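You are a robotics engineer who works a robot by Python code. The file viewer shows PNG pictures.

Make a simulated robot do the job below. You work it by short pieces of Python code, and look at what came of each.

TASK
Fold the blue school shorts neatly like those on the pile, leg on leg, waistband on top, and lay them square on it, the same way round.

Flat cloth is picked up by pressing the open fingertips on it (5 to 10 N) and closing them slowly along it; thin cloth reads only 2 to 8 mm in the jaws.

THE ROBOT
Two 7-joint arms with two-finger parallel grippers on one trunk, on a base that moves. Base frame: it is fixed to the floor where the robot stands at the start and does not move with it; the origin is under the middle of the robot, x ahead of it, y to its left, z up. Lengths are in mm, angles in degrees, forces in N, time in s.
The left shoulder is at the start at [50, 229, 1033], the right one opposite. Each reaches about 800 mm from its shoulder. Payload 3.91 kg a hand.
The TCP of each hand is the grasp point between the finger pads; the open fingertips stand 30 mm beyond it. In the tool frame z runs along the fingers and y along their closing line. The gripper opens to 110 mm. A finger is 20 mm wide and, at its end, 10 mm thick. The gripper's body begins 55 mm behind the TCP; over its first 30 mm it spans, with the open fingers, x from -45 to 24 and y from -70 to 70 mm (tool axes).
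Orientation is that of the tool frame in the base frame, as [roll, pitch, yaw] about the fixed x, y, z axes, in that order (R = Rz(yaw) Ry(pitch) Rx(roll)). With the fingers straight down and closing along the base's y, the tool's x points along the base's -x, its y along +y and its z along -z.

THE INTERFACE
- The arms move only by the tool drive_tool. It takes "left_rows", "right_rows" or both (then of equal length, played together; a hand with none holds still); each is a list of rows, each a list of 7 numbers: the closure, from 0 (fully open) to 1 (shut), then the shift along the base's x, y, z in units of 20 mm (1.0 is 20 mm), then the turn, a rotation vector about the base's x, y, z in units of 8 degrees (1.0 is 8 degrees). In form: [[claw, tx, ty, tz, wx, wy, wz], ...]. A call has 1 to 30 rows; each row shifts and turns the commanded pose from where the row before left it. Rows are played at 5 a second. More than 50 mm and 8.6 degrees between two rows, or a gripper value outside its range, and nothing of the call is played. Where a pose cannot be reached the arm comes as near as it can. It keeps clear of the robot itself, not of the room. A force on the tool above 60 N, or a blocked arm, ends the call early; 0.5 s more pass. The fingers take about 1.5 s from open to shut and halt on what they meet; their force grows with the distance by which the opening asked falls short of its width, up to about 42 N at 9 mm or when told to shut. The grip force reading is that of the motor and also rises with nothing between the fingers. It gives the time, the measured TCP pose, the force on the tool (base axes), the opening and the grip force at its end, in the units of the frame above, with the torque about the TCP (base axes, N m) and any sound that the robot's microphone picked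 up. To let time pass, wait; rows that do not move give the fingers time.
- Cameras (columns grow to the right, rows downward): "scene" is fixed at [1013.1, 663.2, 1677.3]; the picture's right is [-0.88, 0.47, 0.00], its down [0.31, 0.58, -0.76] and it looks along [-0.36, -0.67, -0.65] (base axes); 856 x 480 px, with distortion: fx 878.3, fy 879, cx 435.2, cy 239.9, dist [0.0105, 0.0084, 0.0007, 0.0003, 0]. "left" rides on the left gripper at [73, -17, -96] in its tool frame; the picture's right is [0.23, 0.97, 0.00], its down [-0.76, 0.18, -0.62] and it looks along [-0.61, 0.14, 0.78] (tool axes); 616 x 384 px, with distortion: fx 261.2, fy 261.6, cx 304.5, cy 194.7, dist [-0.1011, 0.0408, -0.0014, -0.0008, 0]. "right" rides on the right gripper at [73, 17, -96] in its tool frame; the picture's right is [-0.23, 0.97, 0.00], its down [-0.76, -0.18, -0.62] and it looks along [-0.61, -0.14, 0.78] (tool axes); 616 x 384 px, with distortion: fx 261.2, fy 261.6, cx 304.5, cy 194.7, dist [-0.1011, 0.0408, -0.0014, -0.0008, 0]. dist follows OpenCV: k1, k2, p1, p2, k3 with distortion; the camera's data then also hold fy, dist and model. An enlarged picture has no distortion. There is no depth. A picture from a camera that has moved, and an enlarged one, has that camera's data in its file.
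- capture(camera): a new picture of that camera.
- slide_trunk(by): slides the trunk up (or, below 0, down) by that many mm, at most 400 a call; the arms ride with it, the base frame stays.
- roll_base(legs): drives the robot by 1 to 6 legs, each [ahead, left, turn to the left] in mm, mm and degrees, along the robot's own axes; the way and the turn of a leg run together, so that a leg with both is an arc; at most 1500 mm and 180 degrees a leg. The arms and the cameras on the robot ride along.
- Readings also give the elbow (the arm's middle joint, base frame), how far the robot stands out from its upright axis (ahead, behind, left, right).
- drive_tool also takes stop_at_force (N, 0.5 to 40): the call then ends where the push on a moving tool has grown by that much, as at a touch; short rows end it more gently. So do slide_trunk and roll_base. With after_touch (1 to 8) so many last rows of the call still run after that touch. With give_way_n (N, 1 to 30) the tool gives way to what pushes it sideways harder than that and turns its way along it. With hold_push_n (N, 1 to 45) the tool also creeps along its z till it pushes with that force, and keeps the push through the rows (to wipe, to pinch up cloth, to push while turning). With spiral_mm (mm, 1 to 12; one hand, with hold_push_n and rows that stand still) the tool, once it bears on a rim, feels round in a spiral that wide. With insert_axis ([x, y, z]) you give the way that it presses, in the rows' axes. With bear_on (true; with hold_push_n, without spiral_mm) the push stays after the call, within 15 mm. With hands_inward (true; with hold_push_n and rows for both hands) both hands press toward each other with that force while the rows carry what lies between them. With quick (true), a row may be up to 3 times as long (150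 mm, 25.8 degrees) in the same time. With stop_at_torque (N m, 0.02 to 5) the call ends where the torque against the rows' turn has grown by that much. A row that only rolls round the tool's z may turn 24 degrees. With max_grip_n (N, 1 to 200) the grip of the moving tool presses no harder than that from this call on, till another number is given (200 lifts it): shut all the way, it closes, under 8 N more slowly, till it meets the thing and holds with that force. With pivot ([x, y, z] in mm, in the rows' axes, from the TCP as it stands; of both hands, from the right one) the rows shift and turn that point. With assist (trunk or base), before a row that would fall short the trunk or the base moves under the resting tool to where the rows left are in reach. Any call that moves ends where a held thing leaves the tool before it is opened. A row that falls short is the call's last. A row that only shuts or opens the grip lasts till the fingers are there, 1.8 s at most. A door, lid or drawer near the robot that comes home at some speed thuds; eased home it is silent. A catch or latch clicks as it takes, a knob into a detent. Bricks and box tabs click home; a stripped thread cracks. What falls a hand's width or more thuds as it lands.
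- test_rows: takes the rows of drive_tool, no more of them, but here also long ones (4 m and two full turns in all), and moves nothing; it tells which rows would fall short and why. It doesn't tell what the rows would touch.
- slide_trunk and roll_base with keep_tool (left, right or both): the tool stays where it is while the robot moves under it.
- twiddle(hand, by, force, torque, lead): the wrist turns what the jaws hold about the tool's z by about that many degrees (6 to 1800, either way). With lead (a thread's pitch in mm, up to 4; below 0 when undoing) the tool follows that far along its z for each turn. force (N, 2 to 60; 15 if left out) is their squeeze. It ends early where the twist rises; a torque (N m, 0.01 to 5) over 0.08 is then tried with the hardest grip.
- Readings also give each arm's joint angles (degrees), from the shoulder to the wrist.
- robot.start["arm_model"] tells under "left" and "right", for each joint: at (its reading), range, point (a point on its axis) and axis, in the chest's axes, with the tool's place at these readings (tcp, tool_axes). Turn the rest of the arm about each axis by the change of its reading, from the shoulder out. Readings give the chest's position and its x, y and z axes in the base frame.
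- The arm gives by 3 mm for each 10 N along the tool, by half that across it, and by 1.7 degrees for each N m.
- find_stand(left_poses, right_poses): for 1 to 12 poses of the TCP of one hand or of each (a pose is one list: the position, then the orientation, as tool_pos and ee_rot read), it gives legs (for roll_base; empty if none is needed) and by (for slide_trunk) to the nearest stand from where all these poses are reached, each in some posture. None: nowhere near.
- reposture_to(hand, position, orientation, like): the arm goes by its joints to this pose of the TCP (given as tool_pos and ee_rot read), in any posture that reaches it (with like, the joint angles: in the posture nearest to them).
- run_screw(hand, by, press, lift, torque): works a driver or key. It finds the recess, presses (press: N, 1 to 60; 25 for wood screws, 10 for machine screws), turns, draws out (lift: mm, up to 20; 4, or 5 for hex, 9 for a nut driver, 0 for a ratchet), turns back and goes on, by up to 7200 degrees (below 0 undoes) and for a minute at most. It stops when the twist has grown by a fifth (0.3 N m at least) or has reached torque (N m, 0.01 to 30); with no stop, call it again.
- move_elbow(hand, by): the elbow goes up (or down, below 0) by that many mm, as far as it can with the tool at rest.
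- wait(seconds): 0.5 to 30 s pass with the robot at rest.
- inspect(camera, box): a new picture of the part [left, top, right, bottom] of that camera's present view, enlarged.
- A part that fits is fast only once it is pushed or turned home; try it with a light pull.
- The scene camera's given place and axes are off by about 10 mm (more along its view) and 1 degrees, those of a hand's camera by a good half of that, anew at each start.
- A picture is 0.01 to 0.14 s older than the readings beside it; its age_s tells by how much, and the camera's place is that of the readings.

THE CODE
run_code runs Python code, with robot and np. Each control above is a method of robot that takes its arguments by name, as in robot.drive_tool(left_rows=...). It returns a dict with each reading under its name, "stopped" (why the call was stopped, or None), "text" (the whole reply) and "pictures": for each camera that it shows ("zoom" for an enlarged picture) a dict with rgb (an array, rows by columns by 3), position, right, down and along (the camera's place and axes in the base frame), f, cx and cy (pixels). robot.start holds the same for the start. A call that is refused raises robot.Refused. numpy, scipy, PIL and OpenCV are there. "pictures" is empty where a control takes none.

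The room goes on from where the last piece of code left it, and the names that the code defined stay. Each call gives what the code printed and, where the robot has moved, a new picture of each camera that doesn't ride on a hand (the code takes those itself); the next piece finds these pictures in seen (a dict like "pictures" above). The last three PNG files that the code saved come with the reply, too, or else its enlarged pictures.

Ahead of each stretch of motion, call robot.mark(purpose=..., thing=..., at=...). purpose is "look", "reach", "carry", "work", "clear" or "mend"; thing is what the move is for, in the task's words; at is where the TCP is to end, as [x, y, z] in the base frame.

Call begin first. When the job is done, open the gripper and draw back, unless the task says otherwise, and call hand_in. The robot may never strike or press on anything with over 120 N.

Request:
begin()

```text
The code runs in /workdir/runs/start0.
time: 0.0
left_tool_pos: [406.1, 94.1, 1090.8]
left_ee_rot: [179.9, 0.3, 179.8]
left_contact_force: [0.0, 0.0, 0.0]
left_torque: [0.0, 0.0, 0.0]
left_width: 110.0
left_grasp_force: 0.1
left_joint angles: [134.4, 26.6, -102.8, 91.7, -51.0, 97.4, -117.1]
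left_elbow: [257.1, 351.1, 1229.9]
right_tool_pos: [359.9, -206.7, 1039.7]
right_ee_rot: [179.7, 0.2, -179.6]
right_contact_force: [0.0, 0.0, 0.0]
right_torque: [0.0, 0.0, 0.0]
right_width: 110.0
right_grasp_force: 0.0
right_joint angles: [135.6, 51.1, -106.0, 113.7, -56.4, 97.2, -119.5]
right_elbow: [201.1, -458.1, 1178.9]
trunk travel left (down, up): [-253.0, 250.0]
robot x, y, heading: [2.6, -0.6, -0.3]
stands out: [450.0, 300.0, 420.0, 520.0]
chest position: [0.1, -0.2, 1033.0]
chest axes: [[1.0, 0.0, 0.0], [0.0, 1.0, 0.0], [0.0, 0.0, 1.0]]
at 0 s; pictures: scene
```

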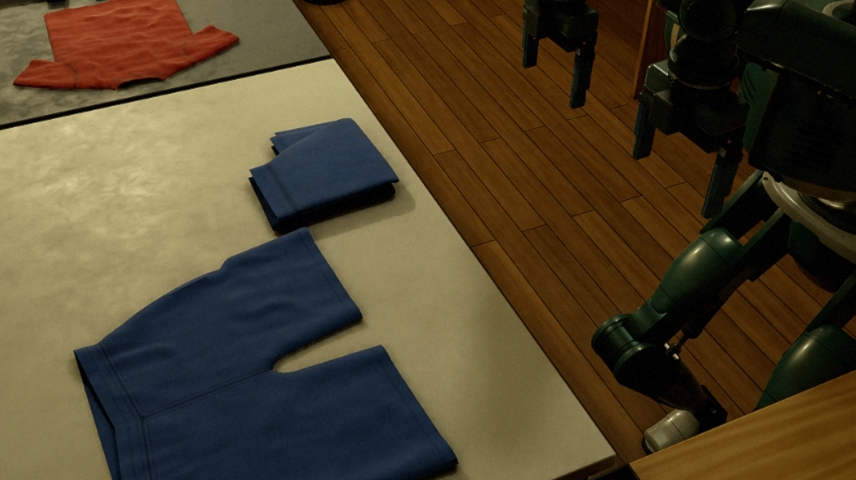

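```python
import numpy as np, cv2
from PIL import Image
print(robot.start.keys())
print({k:v for k,v in robot.start['pictures']['scene'].items() if k!='rgb'})
print(robot.start['arm_model'])
for c in ['left','right']:
    r=robot.capture(camera=c)
    p=r['pictures'][c]
    print({k:v for k,v in p.items() if k!='rgb'})
    Image.fromarray(p['rgb']).resize((1232,768),Image.LANCZOS).save(f'{c}0.png')
r=robot.inspect(camera='scene',box=[220,90,430,260])
Image.fromarray(r['pictures']['zoom']['rgb']).save('pile.png')
print({k:v for k,v in r['pictures']['zoom'].items() if k!='rgb'}, r['pictures']['zoom']['rgb'].shape)
```

```text
dict_keys(['stopped', 'text', 'time', 'left_tool_pos', 'left_ee_rot', 'left_contact_force', 'left_torque', 'left_width', 'left_grasp_force', 'left_joint angles', 'left_elbow', 'right_tool_pos', 'right_ee_rot', 'right_contact_force', 'right_torque', 'right_width', 'right_grasp_force', 'right_joint angles', 'right_elbow', 'trunk travel left (down, up)', 'robot x, y, heading', 'stands out', 'chest position', 'chest axes', 'pictures', 'arm_model'])
{'position': array([1013.1,  663.2, 1677.3]), 'right': array([-0.8803,  0.4745,  0.    ]), 'down': array([ 0.3101,  0.5753, -0.7569]), 'along': array([-0.3591, -0.6663, -0.6535]), 'f': 878.3, 'cx': 435.2, 'cy': 239.9, 'fy': 879.0, 'dist': array([0.0105, 0.0084, 0.0007, 0.0003, 0.    ]), 'model': 'radial', 'age_s': 0.033}
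{'left': {'at': [134.37, 26.63, -102.83, 91.69, -50.97, 97.35, -117.12], 'range': [[-66.0, 170.0], [-23.0, 147.0], [-147.0, 147.0], [2.0, 144.0], [-164.0, 164.0], [-115.0, 115.0], [-172.0, 172.0]], 'point': [[50.0, 164.6, 0.0], [50.0, 229.0, 0.0], [109.4, 270.7, 58.1], [257.4, 350.5, 196.7], [313.6, 274.0, 221.6], [405.1, 93.6, 247.8], [405.4, 93.7, 192.8]], 'axis': [[0.0, -1.0, 0.0], [-0.6993, 0.0, 0.7148], [-0.639, -0.4482, -0.6251], [0.6107, 0.1985, -0.7666], [-0.4486, 0.8845, -0.1283], [0.8915, 0.453, 0.0061], [-0.0056, -0.0024, 1.0]], 'slides': [False, False, False, False, False, False, False], 'tcp': [406.1, 94.1, 57.8], 'tool_axes': [[-1.0, 0.0032, -0.0055], [0.0032, 1.0, 0.0024], [0.0056, 0.0024, -1.0]]}, 'right': {'at': [135.62, 51.1, -106.05, 113.73, -56.42, 97.24, -119.52], 'range': [[-66.0, 170.0], [-23.0, 147.0], [-147.0, 147.0], [2.0, 144.0], [-164.0, 164.0], [-115.0, 115.0], [-172.0, 172.0]], 'point': [[50.0, -164.6, 0.0], [50.0, -229.0, 0.0], [90.8, -301.4, 41.7], [200.6, -458.2, 146.0], [260.8, -384.5, 169.6], [359.3, -207.9, 196.5], [359.5, -207.6, 141.5]], 'axis': [[0.0, -1.0, 0.0], [0.7147, 0.0, -0.6994], [0.4392, -0.7782, 0.4488], [-0.5364, 0.1736, 0.8259], [0.483, 0.8656, 0.1318], [-0.8733, 0.4873, 0.0001], [0.0028, 0.0051, -1.0]], 'slides': [False, False, False, False, False, False, False], 'tcp': [359.8, -206.9, 6.5], 'tool_axes': [[-1.0, -0.0063, -0.0028], [-0.0063, 1.0, 0.005], [0.0028, 0.0051, -1.0]]}}
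{'position': array([ 333. ,   77.8, 1185.5]), 'right': array([-0.2234,  0.9748,  0.0011]), 'down': array([0.7581, 0.173 , 0.6288]), 'along': array([ 0.6127,  0.1413, -0.7776]), 'f': 261.2, 'cx': 304.5, 'cy': 194.7, 'fy': 261.6, 'dist': array([-0.1011,  0.0408, -0.0014, -0.0008,  0.    ]), 'model': 'radial', 'age_s': 0.013}
{'position': array([ 287.5, -191.2, 1135.3]), 'right': array([0.2217, 0.9751, 0.006 ]), 'down': array([ 0.7603, -0.1766,  0.6251]), 'along': array([ 0.6105, -0.1339, -0.7806]), 'f': 261.2, 'cx': 304.5, 'cy': 194.7, 'fy': 261.6, 'dist': array([-0.1011,  0.0408, -0.0014, -0.0008,  0.    ]), 'model': 'radial', 'age_s': 0.025}
{'position': array([1013.1,  663.2, 1677.3]), 'right': array([-0.8803,  0.4745,  0.    ]), 'down': array([ 0.3101,  0.5753, -0.7569]), 'along': array([-0.3591, -0.6663, -0.6535]), 'f': 2477.4, 'cx': 738.7, 'cy': 422.4, 'age_s': 0.033} (479, 856, 3)
at 0 s; pictures: left0.png, right0.png, pile.png
```

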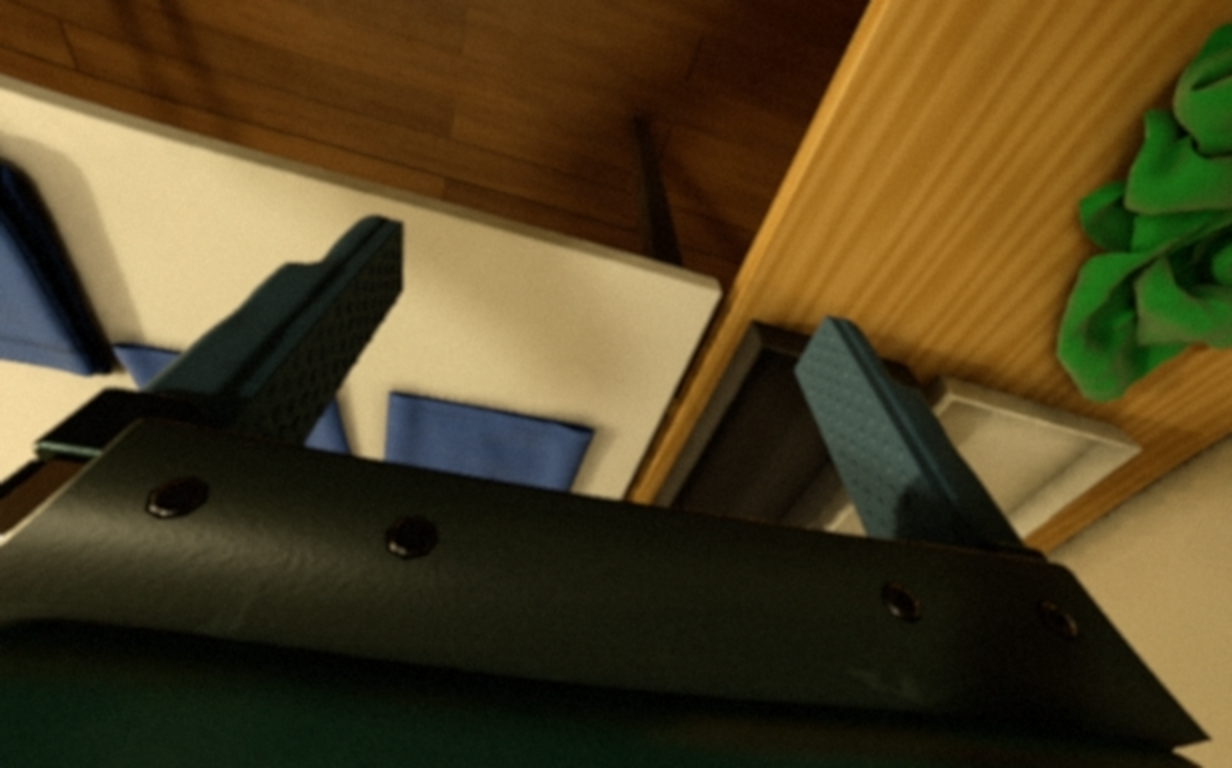

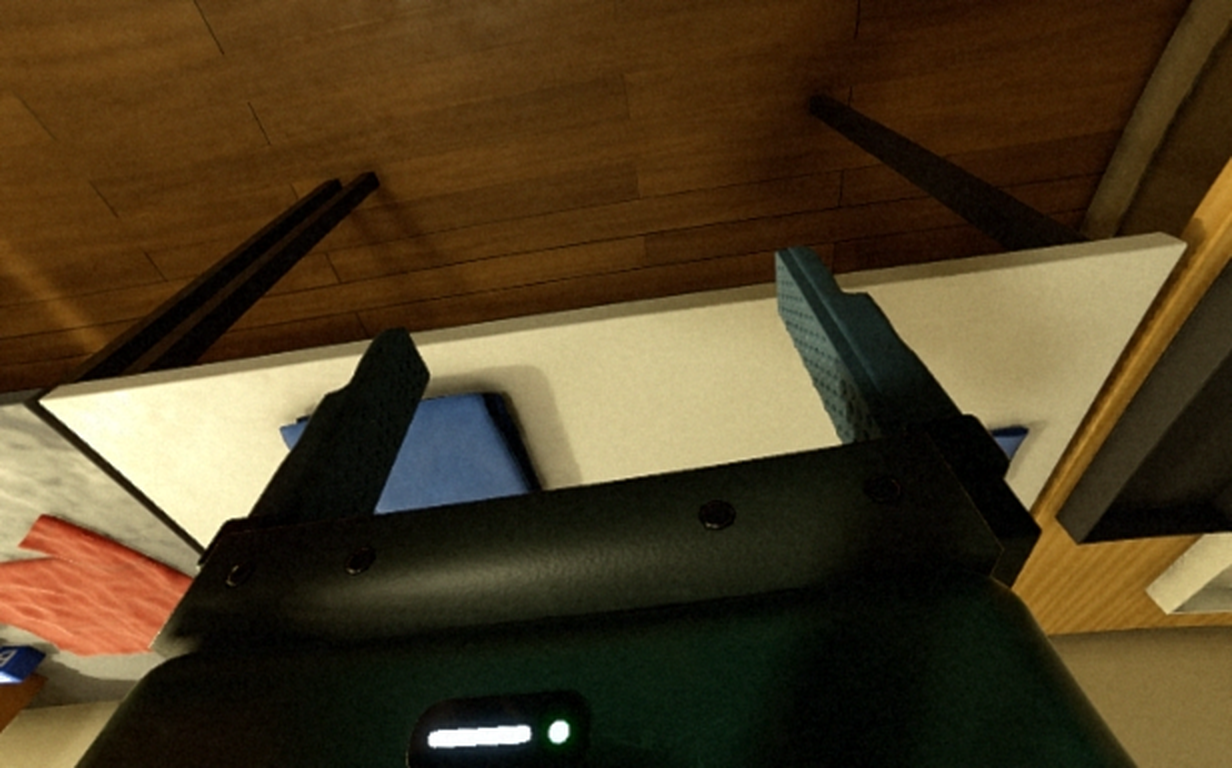

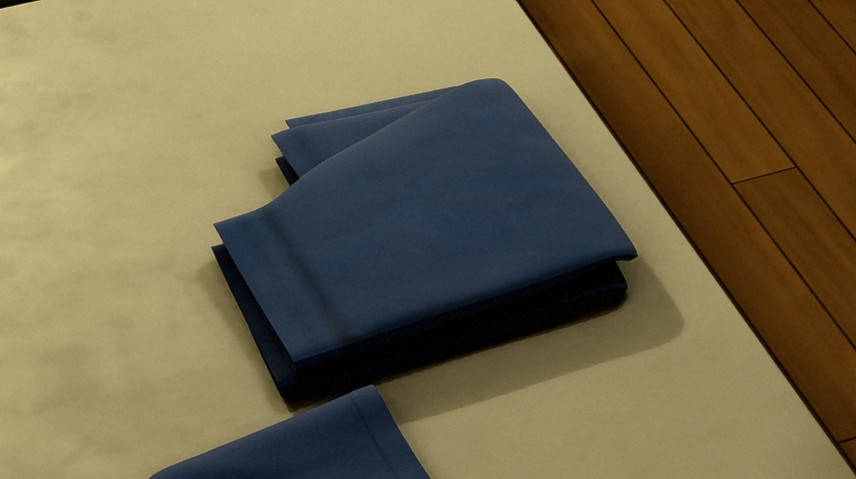

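```python
S0=robot.start['pictures']['scene']
L0=robot.capture(camera='left')['pictures']['left']
R0=robot.capture(camera='right')['pictures']['right']
def ray(p,u,v):
    K=np.array([[p['f'],0,p['cx']],[0,p.get('fy',p['f']),p['cy']],[0,0,1.]])
    d=np.array(p.get('dist',np.zeros(5)),float)
    x,y=cv2.undistortPointsIter(np.array([[[u,v]]],float),K,d,None,None,(3,100,1e-10))[0,0]
    r=np.array(p['along'])+x*np.array(p['right'])+y*np.array(p['down'])
    return np.array(p['position'],float), r/np.linalg.norm(r)
def onz(p,u,v,z):
    o,r=ray(p,u,v); return o+r*(z-o[2])/r[2]
def proj(p,P):
    d=np.array(P,float)-p['position']
    c=np.array([d@p['right'],d@p['down'],d@p['along']])
    K=np.array([[p['f'],0,p['cx']],[0,p.get('fy',p['f']),p['cy']],[0,0,1.]])
    return cv2.projectPoints(c[None],np.zeros(3),np.zeros(3),K,np.array(p.get('dist',np.zeros(5)),float))[0][0,0]
def tri(obs):
    A=np.zeros((3,3));b=np.zeros(3);rs=[ray(*o) for o in obs]
    for o,r in rs:
        M=np.eye(3)-np.outer(r,r);A+=M;b+=M@o
    P=np.linalg.solve(A,b)
    return P.round(1),[round(float(np.linalg.norm(np.cross(P-o,r))),1) for o,r in rs]
print('table corner left',tri([(S0,616,455),(L0,721/2,291/2),(R0,1187/2,244/2)]))
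print('table corner right',tri([(S0,333,58),(R0,40/2,402/2)]))
print('hem outer left',tri([(S0,458,461),(L0,594/2,429/2),(R0,1028/2,428/2)]))
print('hem inner left',tri([(S0,382,345),(L0,392/2,392/2)]))
print('hem outer right',tri([(S0,306,227),(L0,114/2,345/2)]))
print('pile',tri([(S0,399,180),(R0,492/2,393/2)]))
def zoom(cam,box,name,gamma=0.6):
    r=robot.inspect(camera=cam,box=box)['pictures']['zoom']
    im=(255*(r['rgb']/255.)**gamma).astype(np.uint8)
    Image.fromarray(im).resize((im.shape[1]*3//2,im.shape[0]*3//2),Image.LANCZOS).save(name)
    return r
Zp=zoom('scene',[240,110,410,240],'pile.png',0.5)
Zs=zoom('scene',[50,215,480,480],'shorts.png')
Zw=zoom('scene',[50,330,250,480],'waist.png')
```

```text
table corner left (array([522.6, 210.8, 785.3]), [3.8, 9.4, 9.3])
table corner right (array([ 458.5, -778.5,  801.9]), [20.0, 20.0])
hem outer left (array([695.5, 136.2, 793.9]), [5.5, 9.3, 5.9])
hem inner left (array([694.9, -65.1, 799. ]), [8.9, 8.9])
hem outer right (array([ 696.4, -332.7,  801.8]), [12.3, 12.3])
pile (array([ 524.9, -345.7,  824.2]), [13.2, 13.2])
at 0 s; pictures: pile.png, shorts.png, waist.png
```

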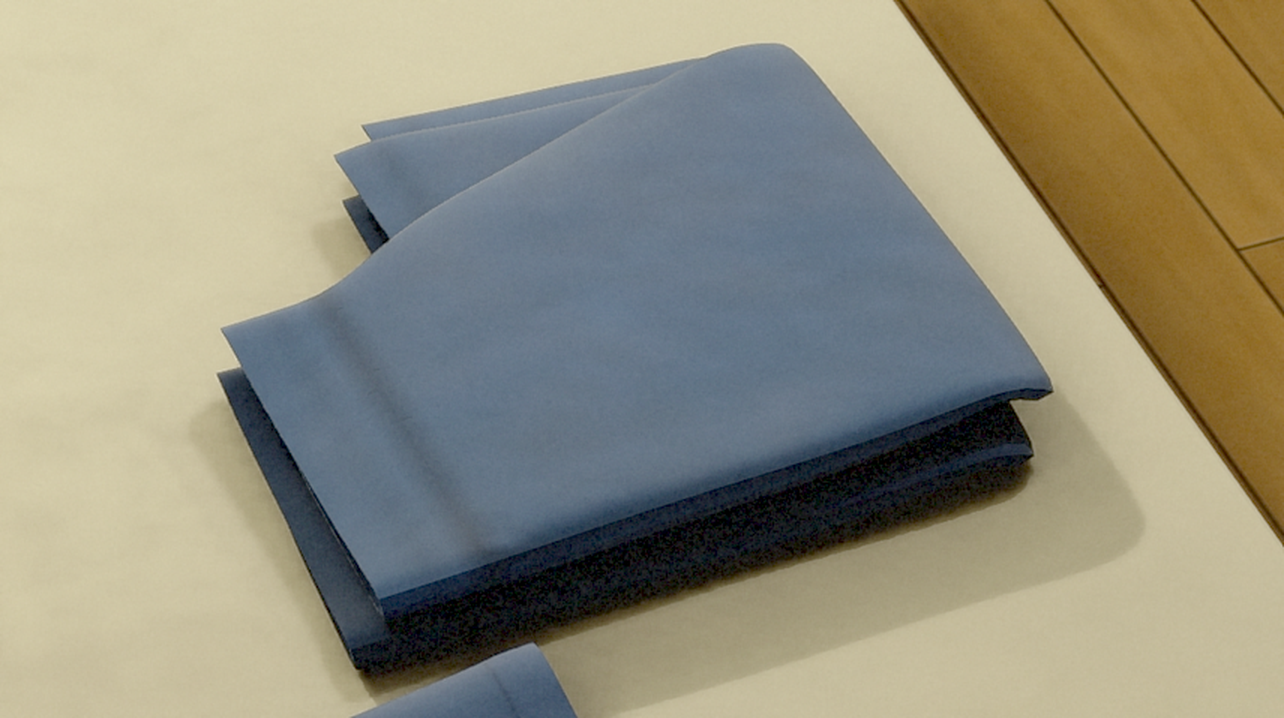

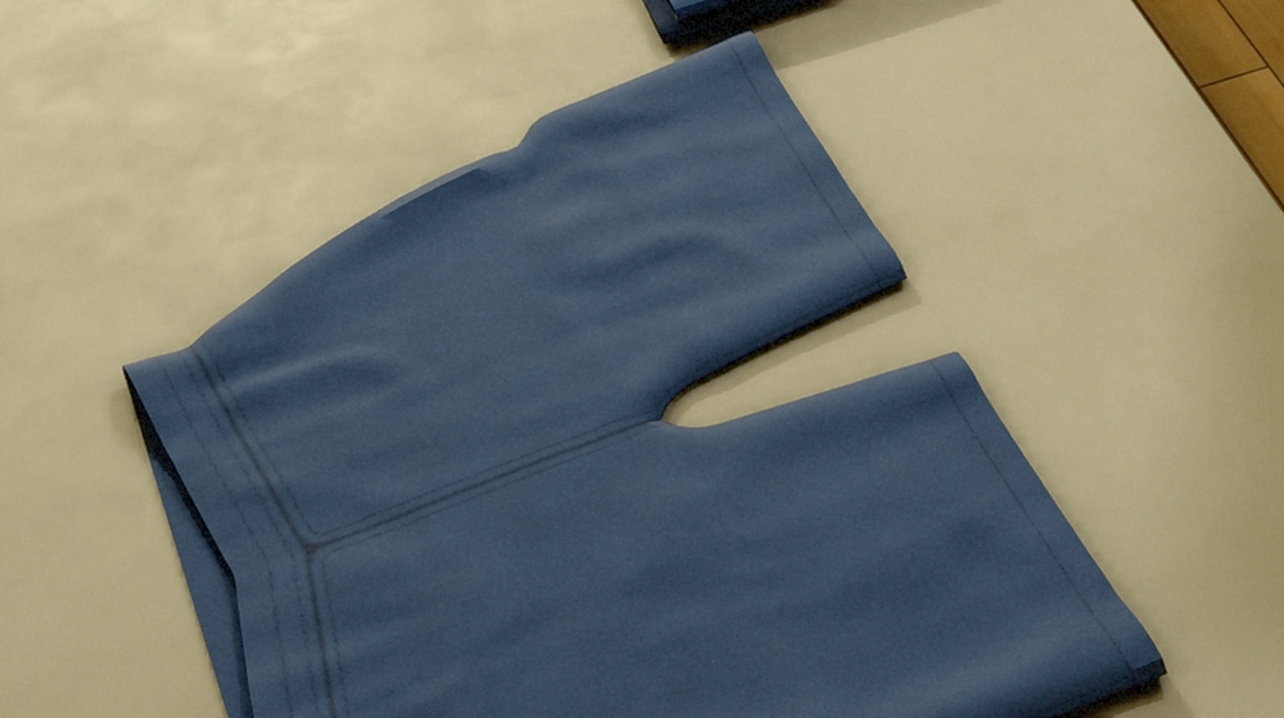

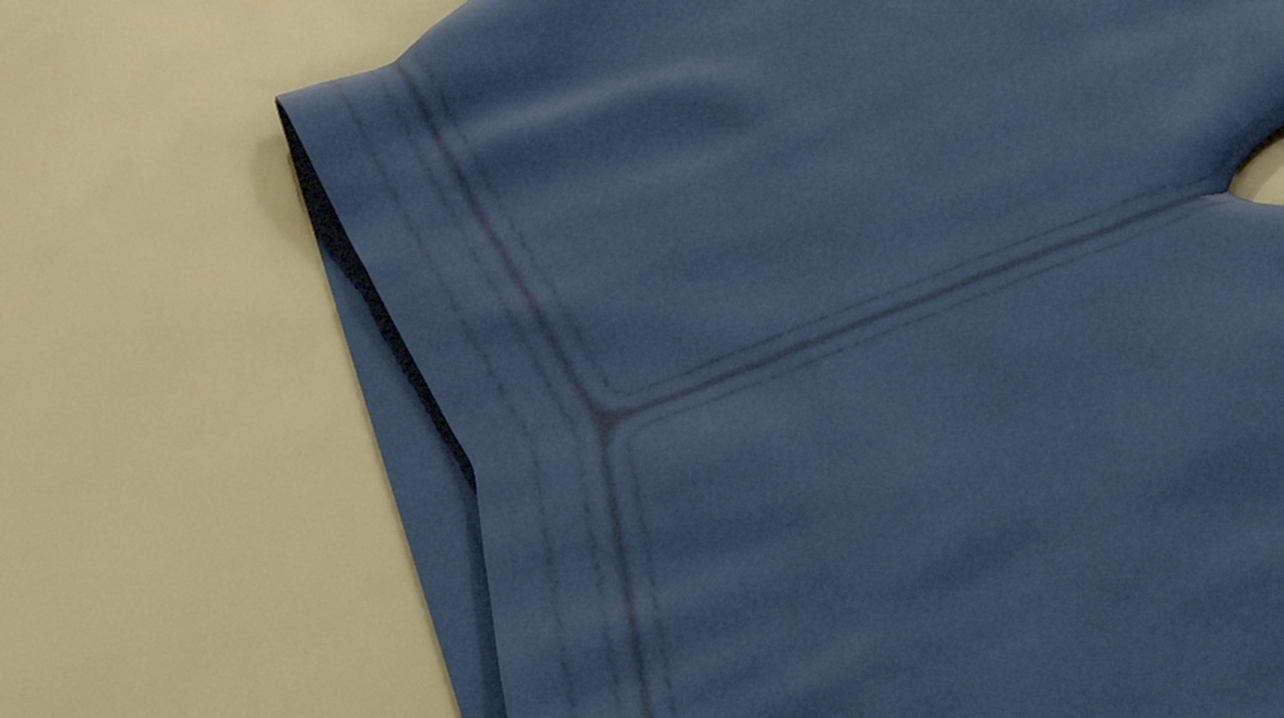

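```python
from scipy.spatial.transform import Rotation as Rot
from PIL import ImageDraw
def Rm(e): return Rot.from_euler('xyz',e,degrees=True).as_matrix()
st=robot.start
def tips(r,h):
    R=Rm(r[h+'_ee_rot']);P=np.array(r[h+'_tool_pos']);w=r[h+'_width']/2
    return [P+R@np.array([sx*10,sy*(w+t),30]) for sy in(-1,1) for sx,t in((-1,0),(1,0),(1,10),(-1,10))]
for h,box in (('right',[500,20,620,120]),('left',[615,125,745,230])):
    z=robot.inspect(camera='scene',box=box)['pictures']['zoom']
    globals()['Z'+h]=z
    im=Image.fromarray((255*(z['rgb']/255.)**0.45).astype(np.uint8)).resize((1284,718),Image.LANCZOS)
    d=ImageDraw.Draw(im)
    for P in tips(st,h):
        u,v=(proj(z,P)+.5)*1.5; d.ellipse([u-2,v-2,u+2,v+2],fill='red'); print(h,P.round(),round(u),round(v))
    im.save(h+'tips.png')
def topview(p,z,x0=420,x1=1200,y0=-650,y1=300,s=1.2,gamma=0.6,name=None,pts=None):
    xs=np.arange(x1,x0,-1/s);ys=np.arange(y1,y0,-1/s)
    X,Y=np.meshgrid(xs,ys,indexing='ij')
    d=np.stack([X,Y,np.full_like(X,z)],-1)-p['position']
    a=d@p['along'];x=d@p['right']/a;y=d@p['down']/a
    k=p.get('dist',np.zeros(5));r2=x*x+y*y;f=1+k[0]*r2+k[1]*r2*r2
    xd=x*f+2*k[2]*x*y+k[3]*(r2+2*x*x);yd=y*f+k[2]*(r2+2*y*y)+2*k[3]*x*y
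    u=p['f']*xd+p['cx'];v=p.get('fy',p['f'])*yd+p['cy'];u[a<=0]=-10
    im=cv2.remap(p['rgb'],u.astype(np.float32),v.astype(np.float32),cv2.INTER_CUBIC)
    im=Image.fromarray((255*(im/255.)**gamma).astype(np.uint8));dr=ImageDraw.Draw(im,'RGBA')
    for gx in range(int(np.ceil(x0/50))*50,x1,50):
        dr.line([0,(x1-gx)*s,im.width,(x1-gx)*s],fill=(255,255,0,60));dr.text((2,(x1-gx)*s),str(gx),fill='red')
    for gy in range(int(np.ceil(y0/50))*50,y1,50):
        dr.line([(y1-gy)*s,0,(y1-gy)*s,im.height],fill=(255,255,0,60));dr.text(((y1-gy)*s,2),str(gy),fill='red')
    if pts is not None:
        for q in pts:
            u,v=(y1-q[1])*s,(x1-q[0])*s; dr.ellipse([u-3,v-3,u+3,v+3],fill='red')
    if name: im.save(name)
    return im
topview(S0,790,name='top.png')
```

```text
right [ 370. -261. 1009.] 371 469
right [ 350. -262. 1009.] 453 445
right [ 350. -272. 1009.] 426 423
right [ 370. -271. 1009.] 344 447
right [ 370. -151. 1010.] 685 729
right [ 350. -152. 1010.] 770 702
right [ 350. -142. 1010.] 801 726
right [ 370. -141. 1010.] 715 754
left [ 416.   39. 1061.] 304 336
left [ 396.   39. 1061.] 397 304
left [ 396.   29. 1061.] 361 274
left [ 416.   29. 1061.] 268 305
left [ 416.  149. 1061.] 732 698
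left [ 396.  149. 1061.] 829 661
left [ 396.  159. 1061.] 871 696
left [ 416.  159. 1061.] 774 734
at 0 s; pictures: righttips.png, lefttips.png, top.png
```

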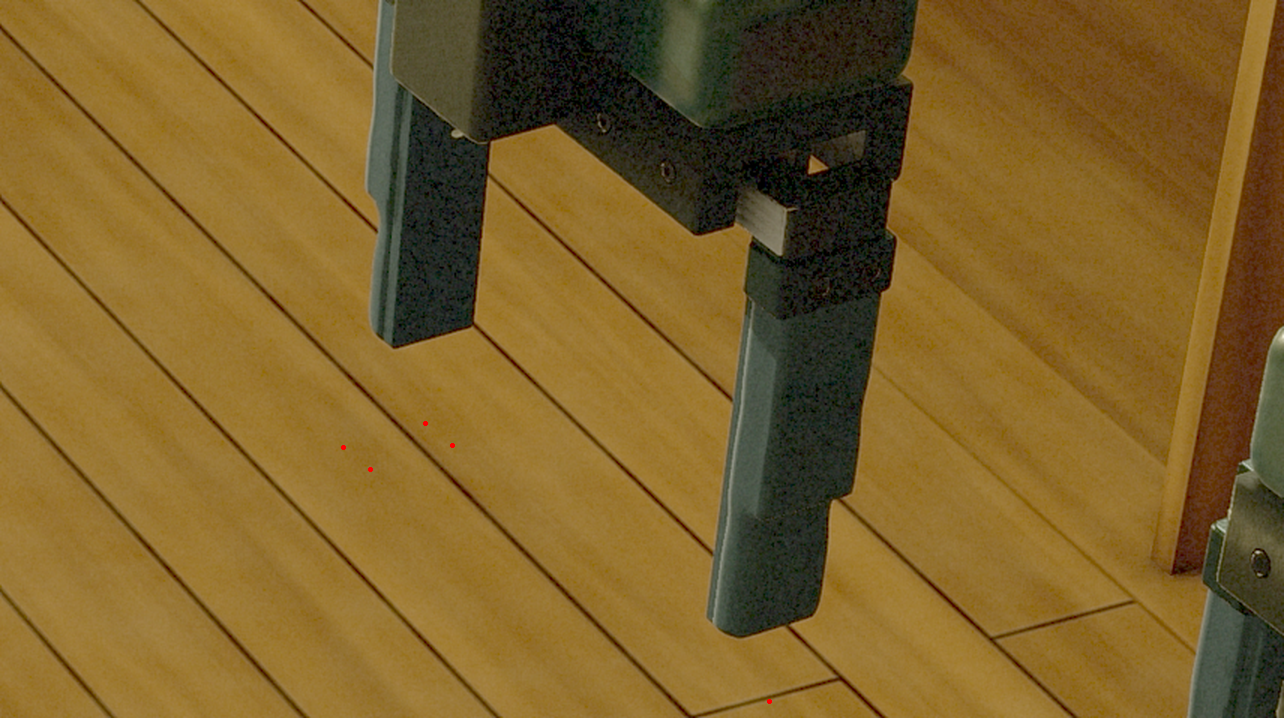

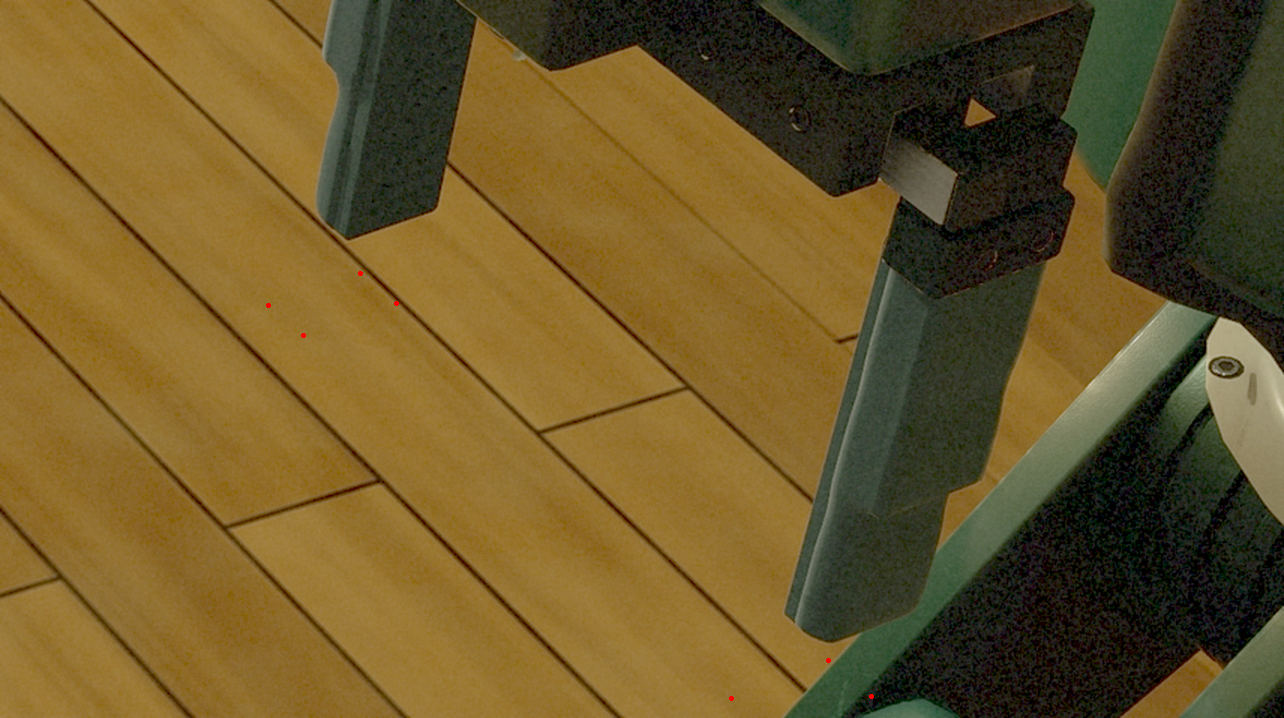

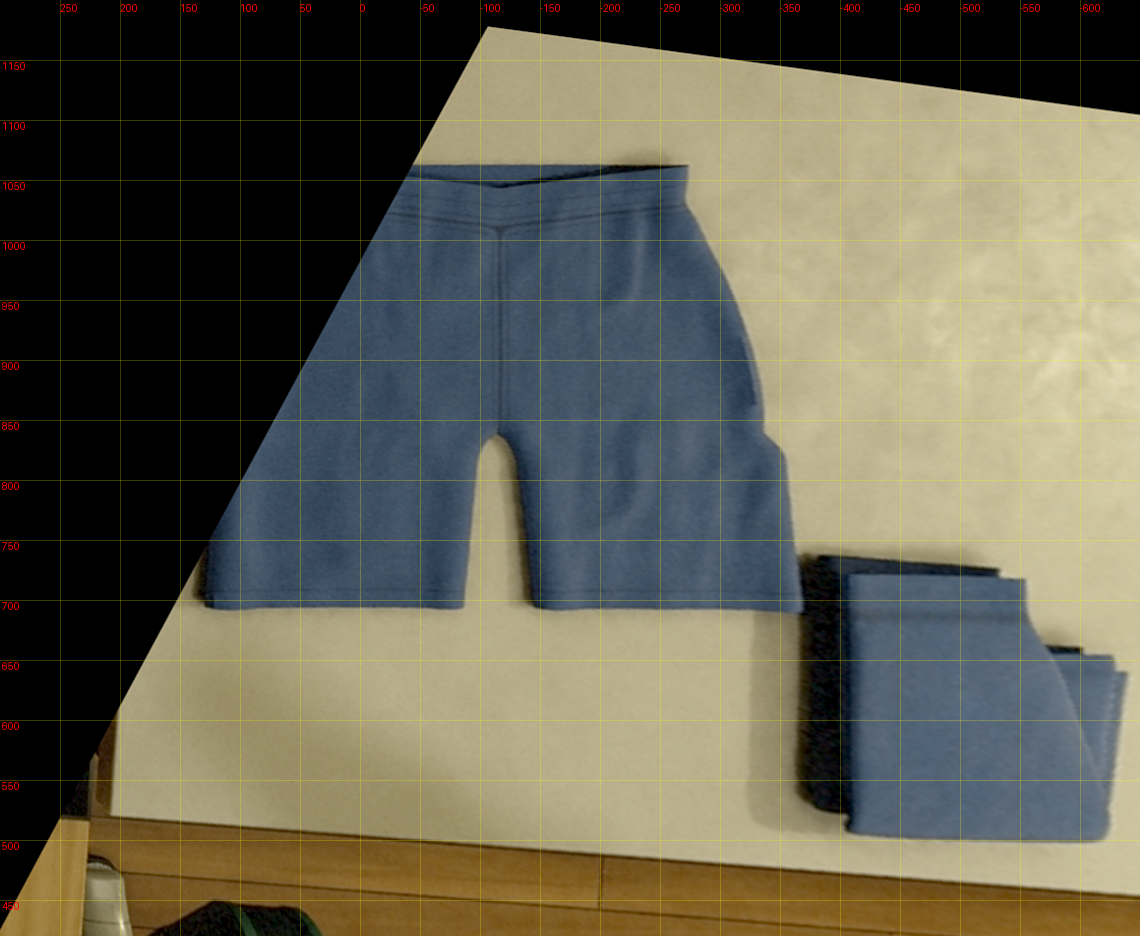

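```python
def zsave(cam,box,name,pts=None,gamma=0.5):
    z=robot.inspect(camera=cam,box=box)['pictures']['zoom']
    H,W=z['rgb'].shape[:2]; s=1284/W
    im=Image.fromarray((255*(z['rgb']/255.)**gamma).astype(np.uint8)).resize((1284,int(round(H*s))),Image.LANCZOS)
    z=dict(z); z['f']*=s; z['cx']=(z['cx']+.5)*s-.5; z['cy']=(z['cy']+.5)*s-.5
    z['rgb']=np.array(Image.fromarray(z['rgb']).resize(im.size,Image.LANCZOS))
    if 'fy' in z: z['fy']*=s
    if pts is not None:
        d=ImageDraw.Draw(im)
        for P in pts:
            u,v=proj(z,P); d.ellipse([u-2,v-2,u+2,v+2],fill='red')
    im.save(name); return z
ZL1=zsave('left',[150,85,470,255],'a.png',tips(st,'left'))
ZR1=zsave('right',[130,100,450,260],'b.png',tips(st,'right'))
ZS1=zsave('scene',[540,290,856,480],'c.png')
```

```text
at 0 s; pictures: a.png, b.png, c.png
```

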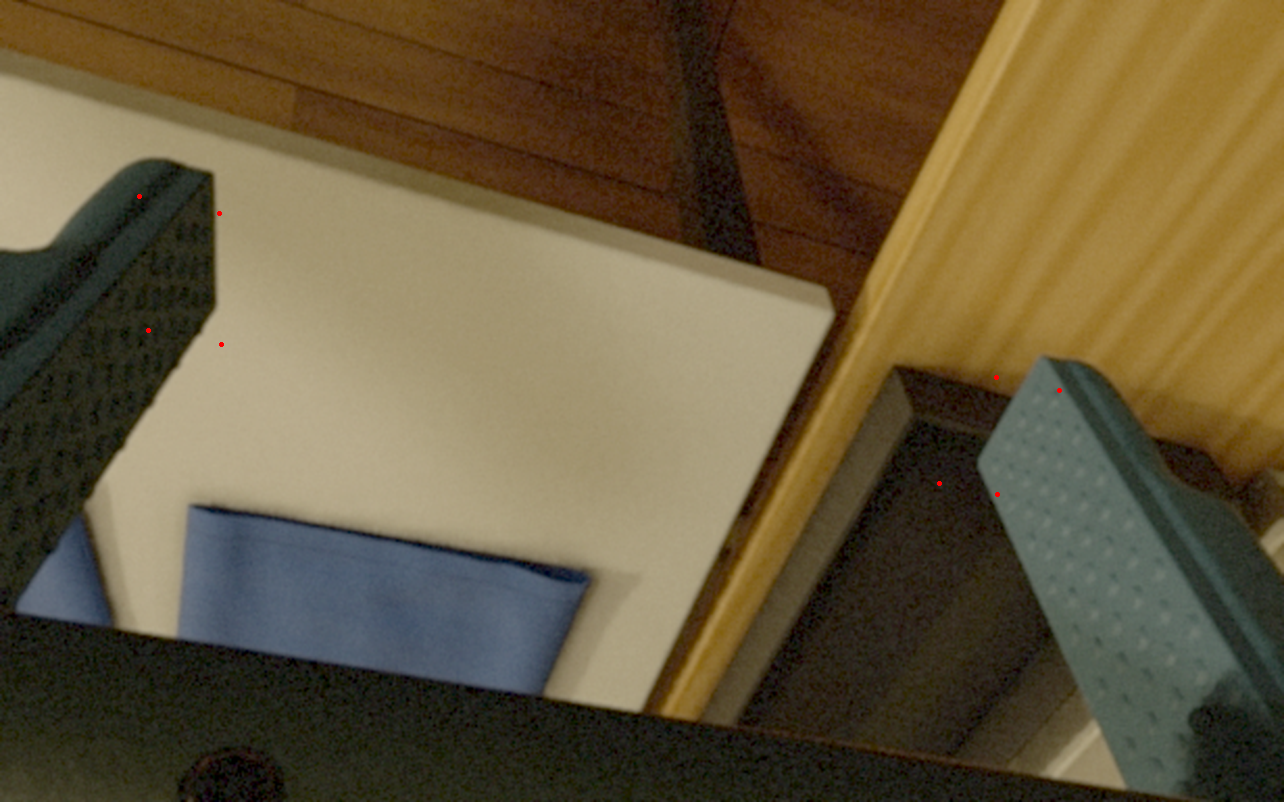

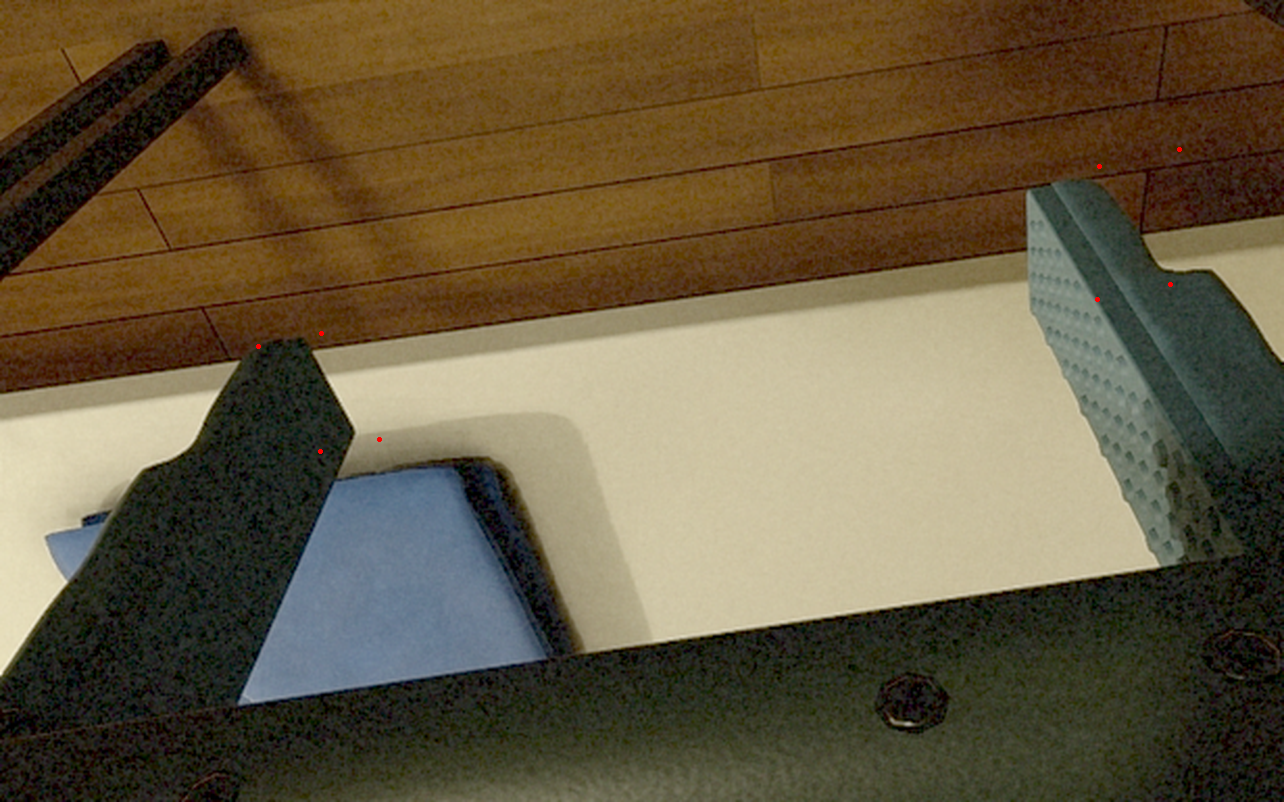

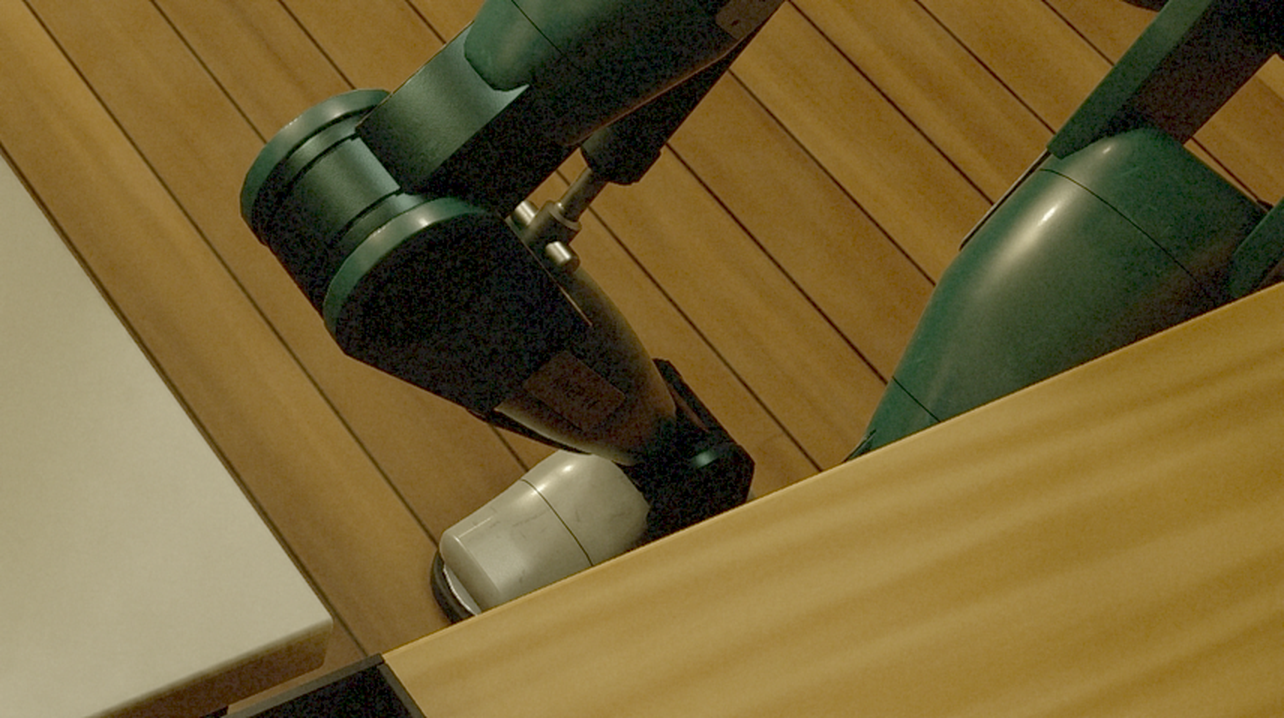

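```python
ZR2=zsave('right',[440,90,616,290],'a.png')
ZR3=zsave('right',[0,150,200,290],'b.png')
ZL2=zsave('left',[0,50,160,210],'c.png')
```

```text
at 0 s; pictures: a.png, b.png, c.png
```

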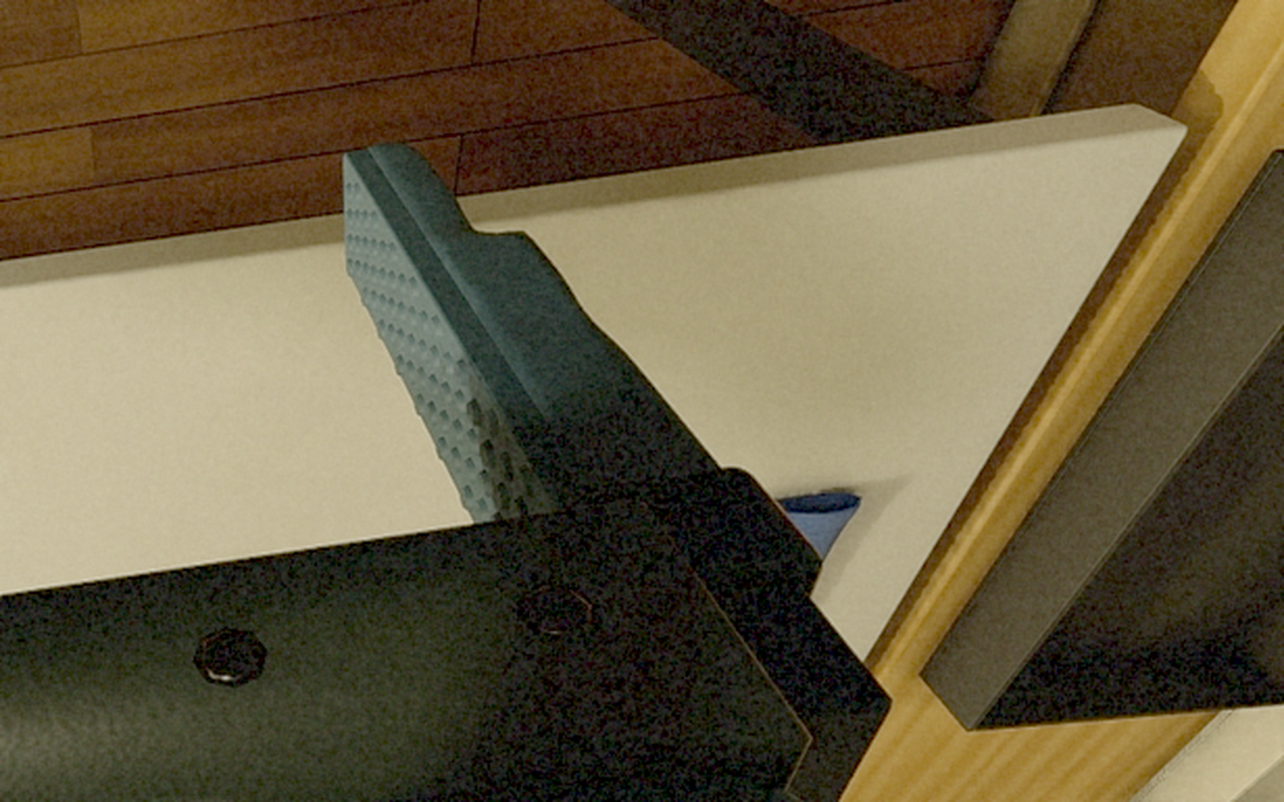

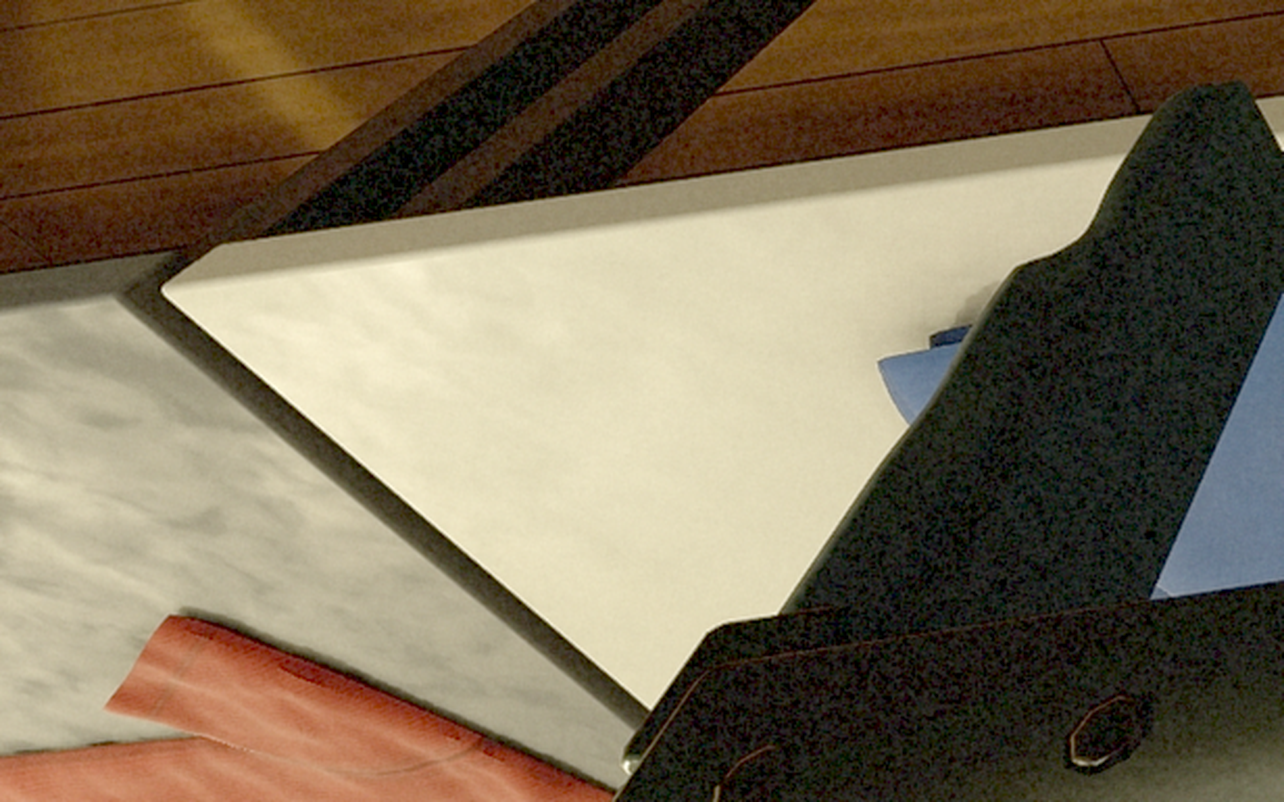

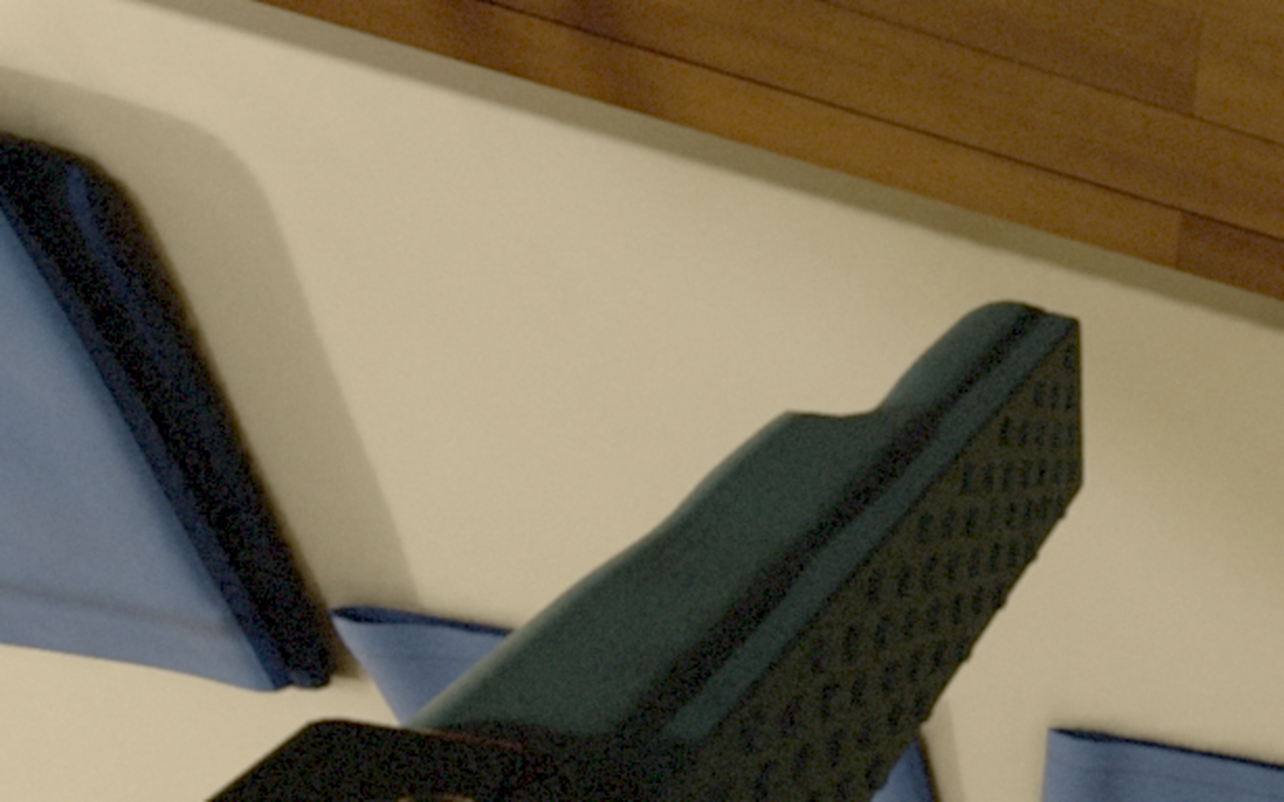

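```python
ZS2=zsave('scene',[230,40,430,250],'a.png')
ZS3=zsave('scene',[260,290,480,480],'b.png')
```

```text
at 0 s; pictures: a.png, b.png
```

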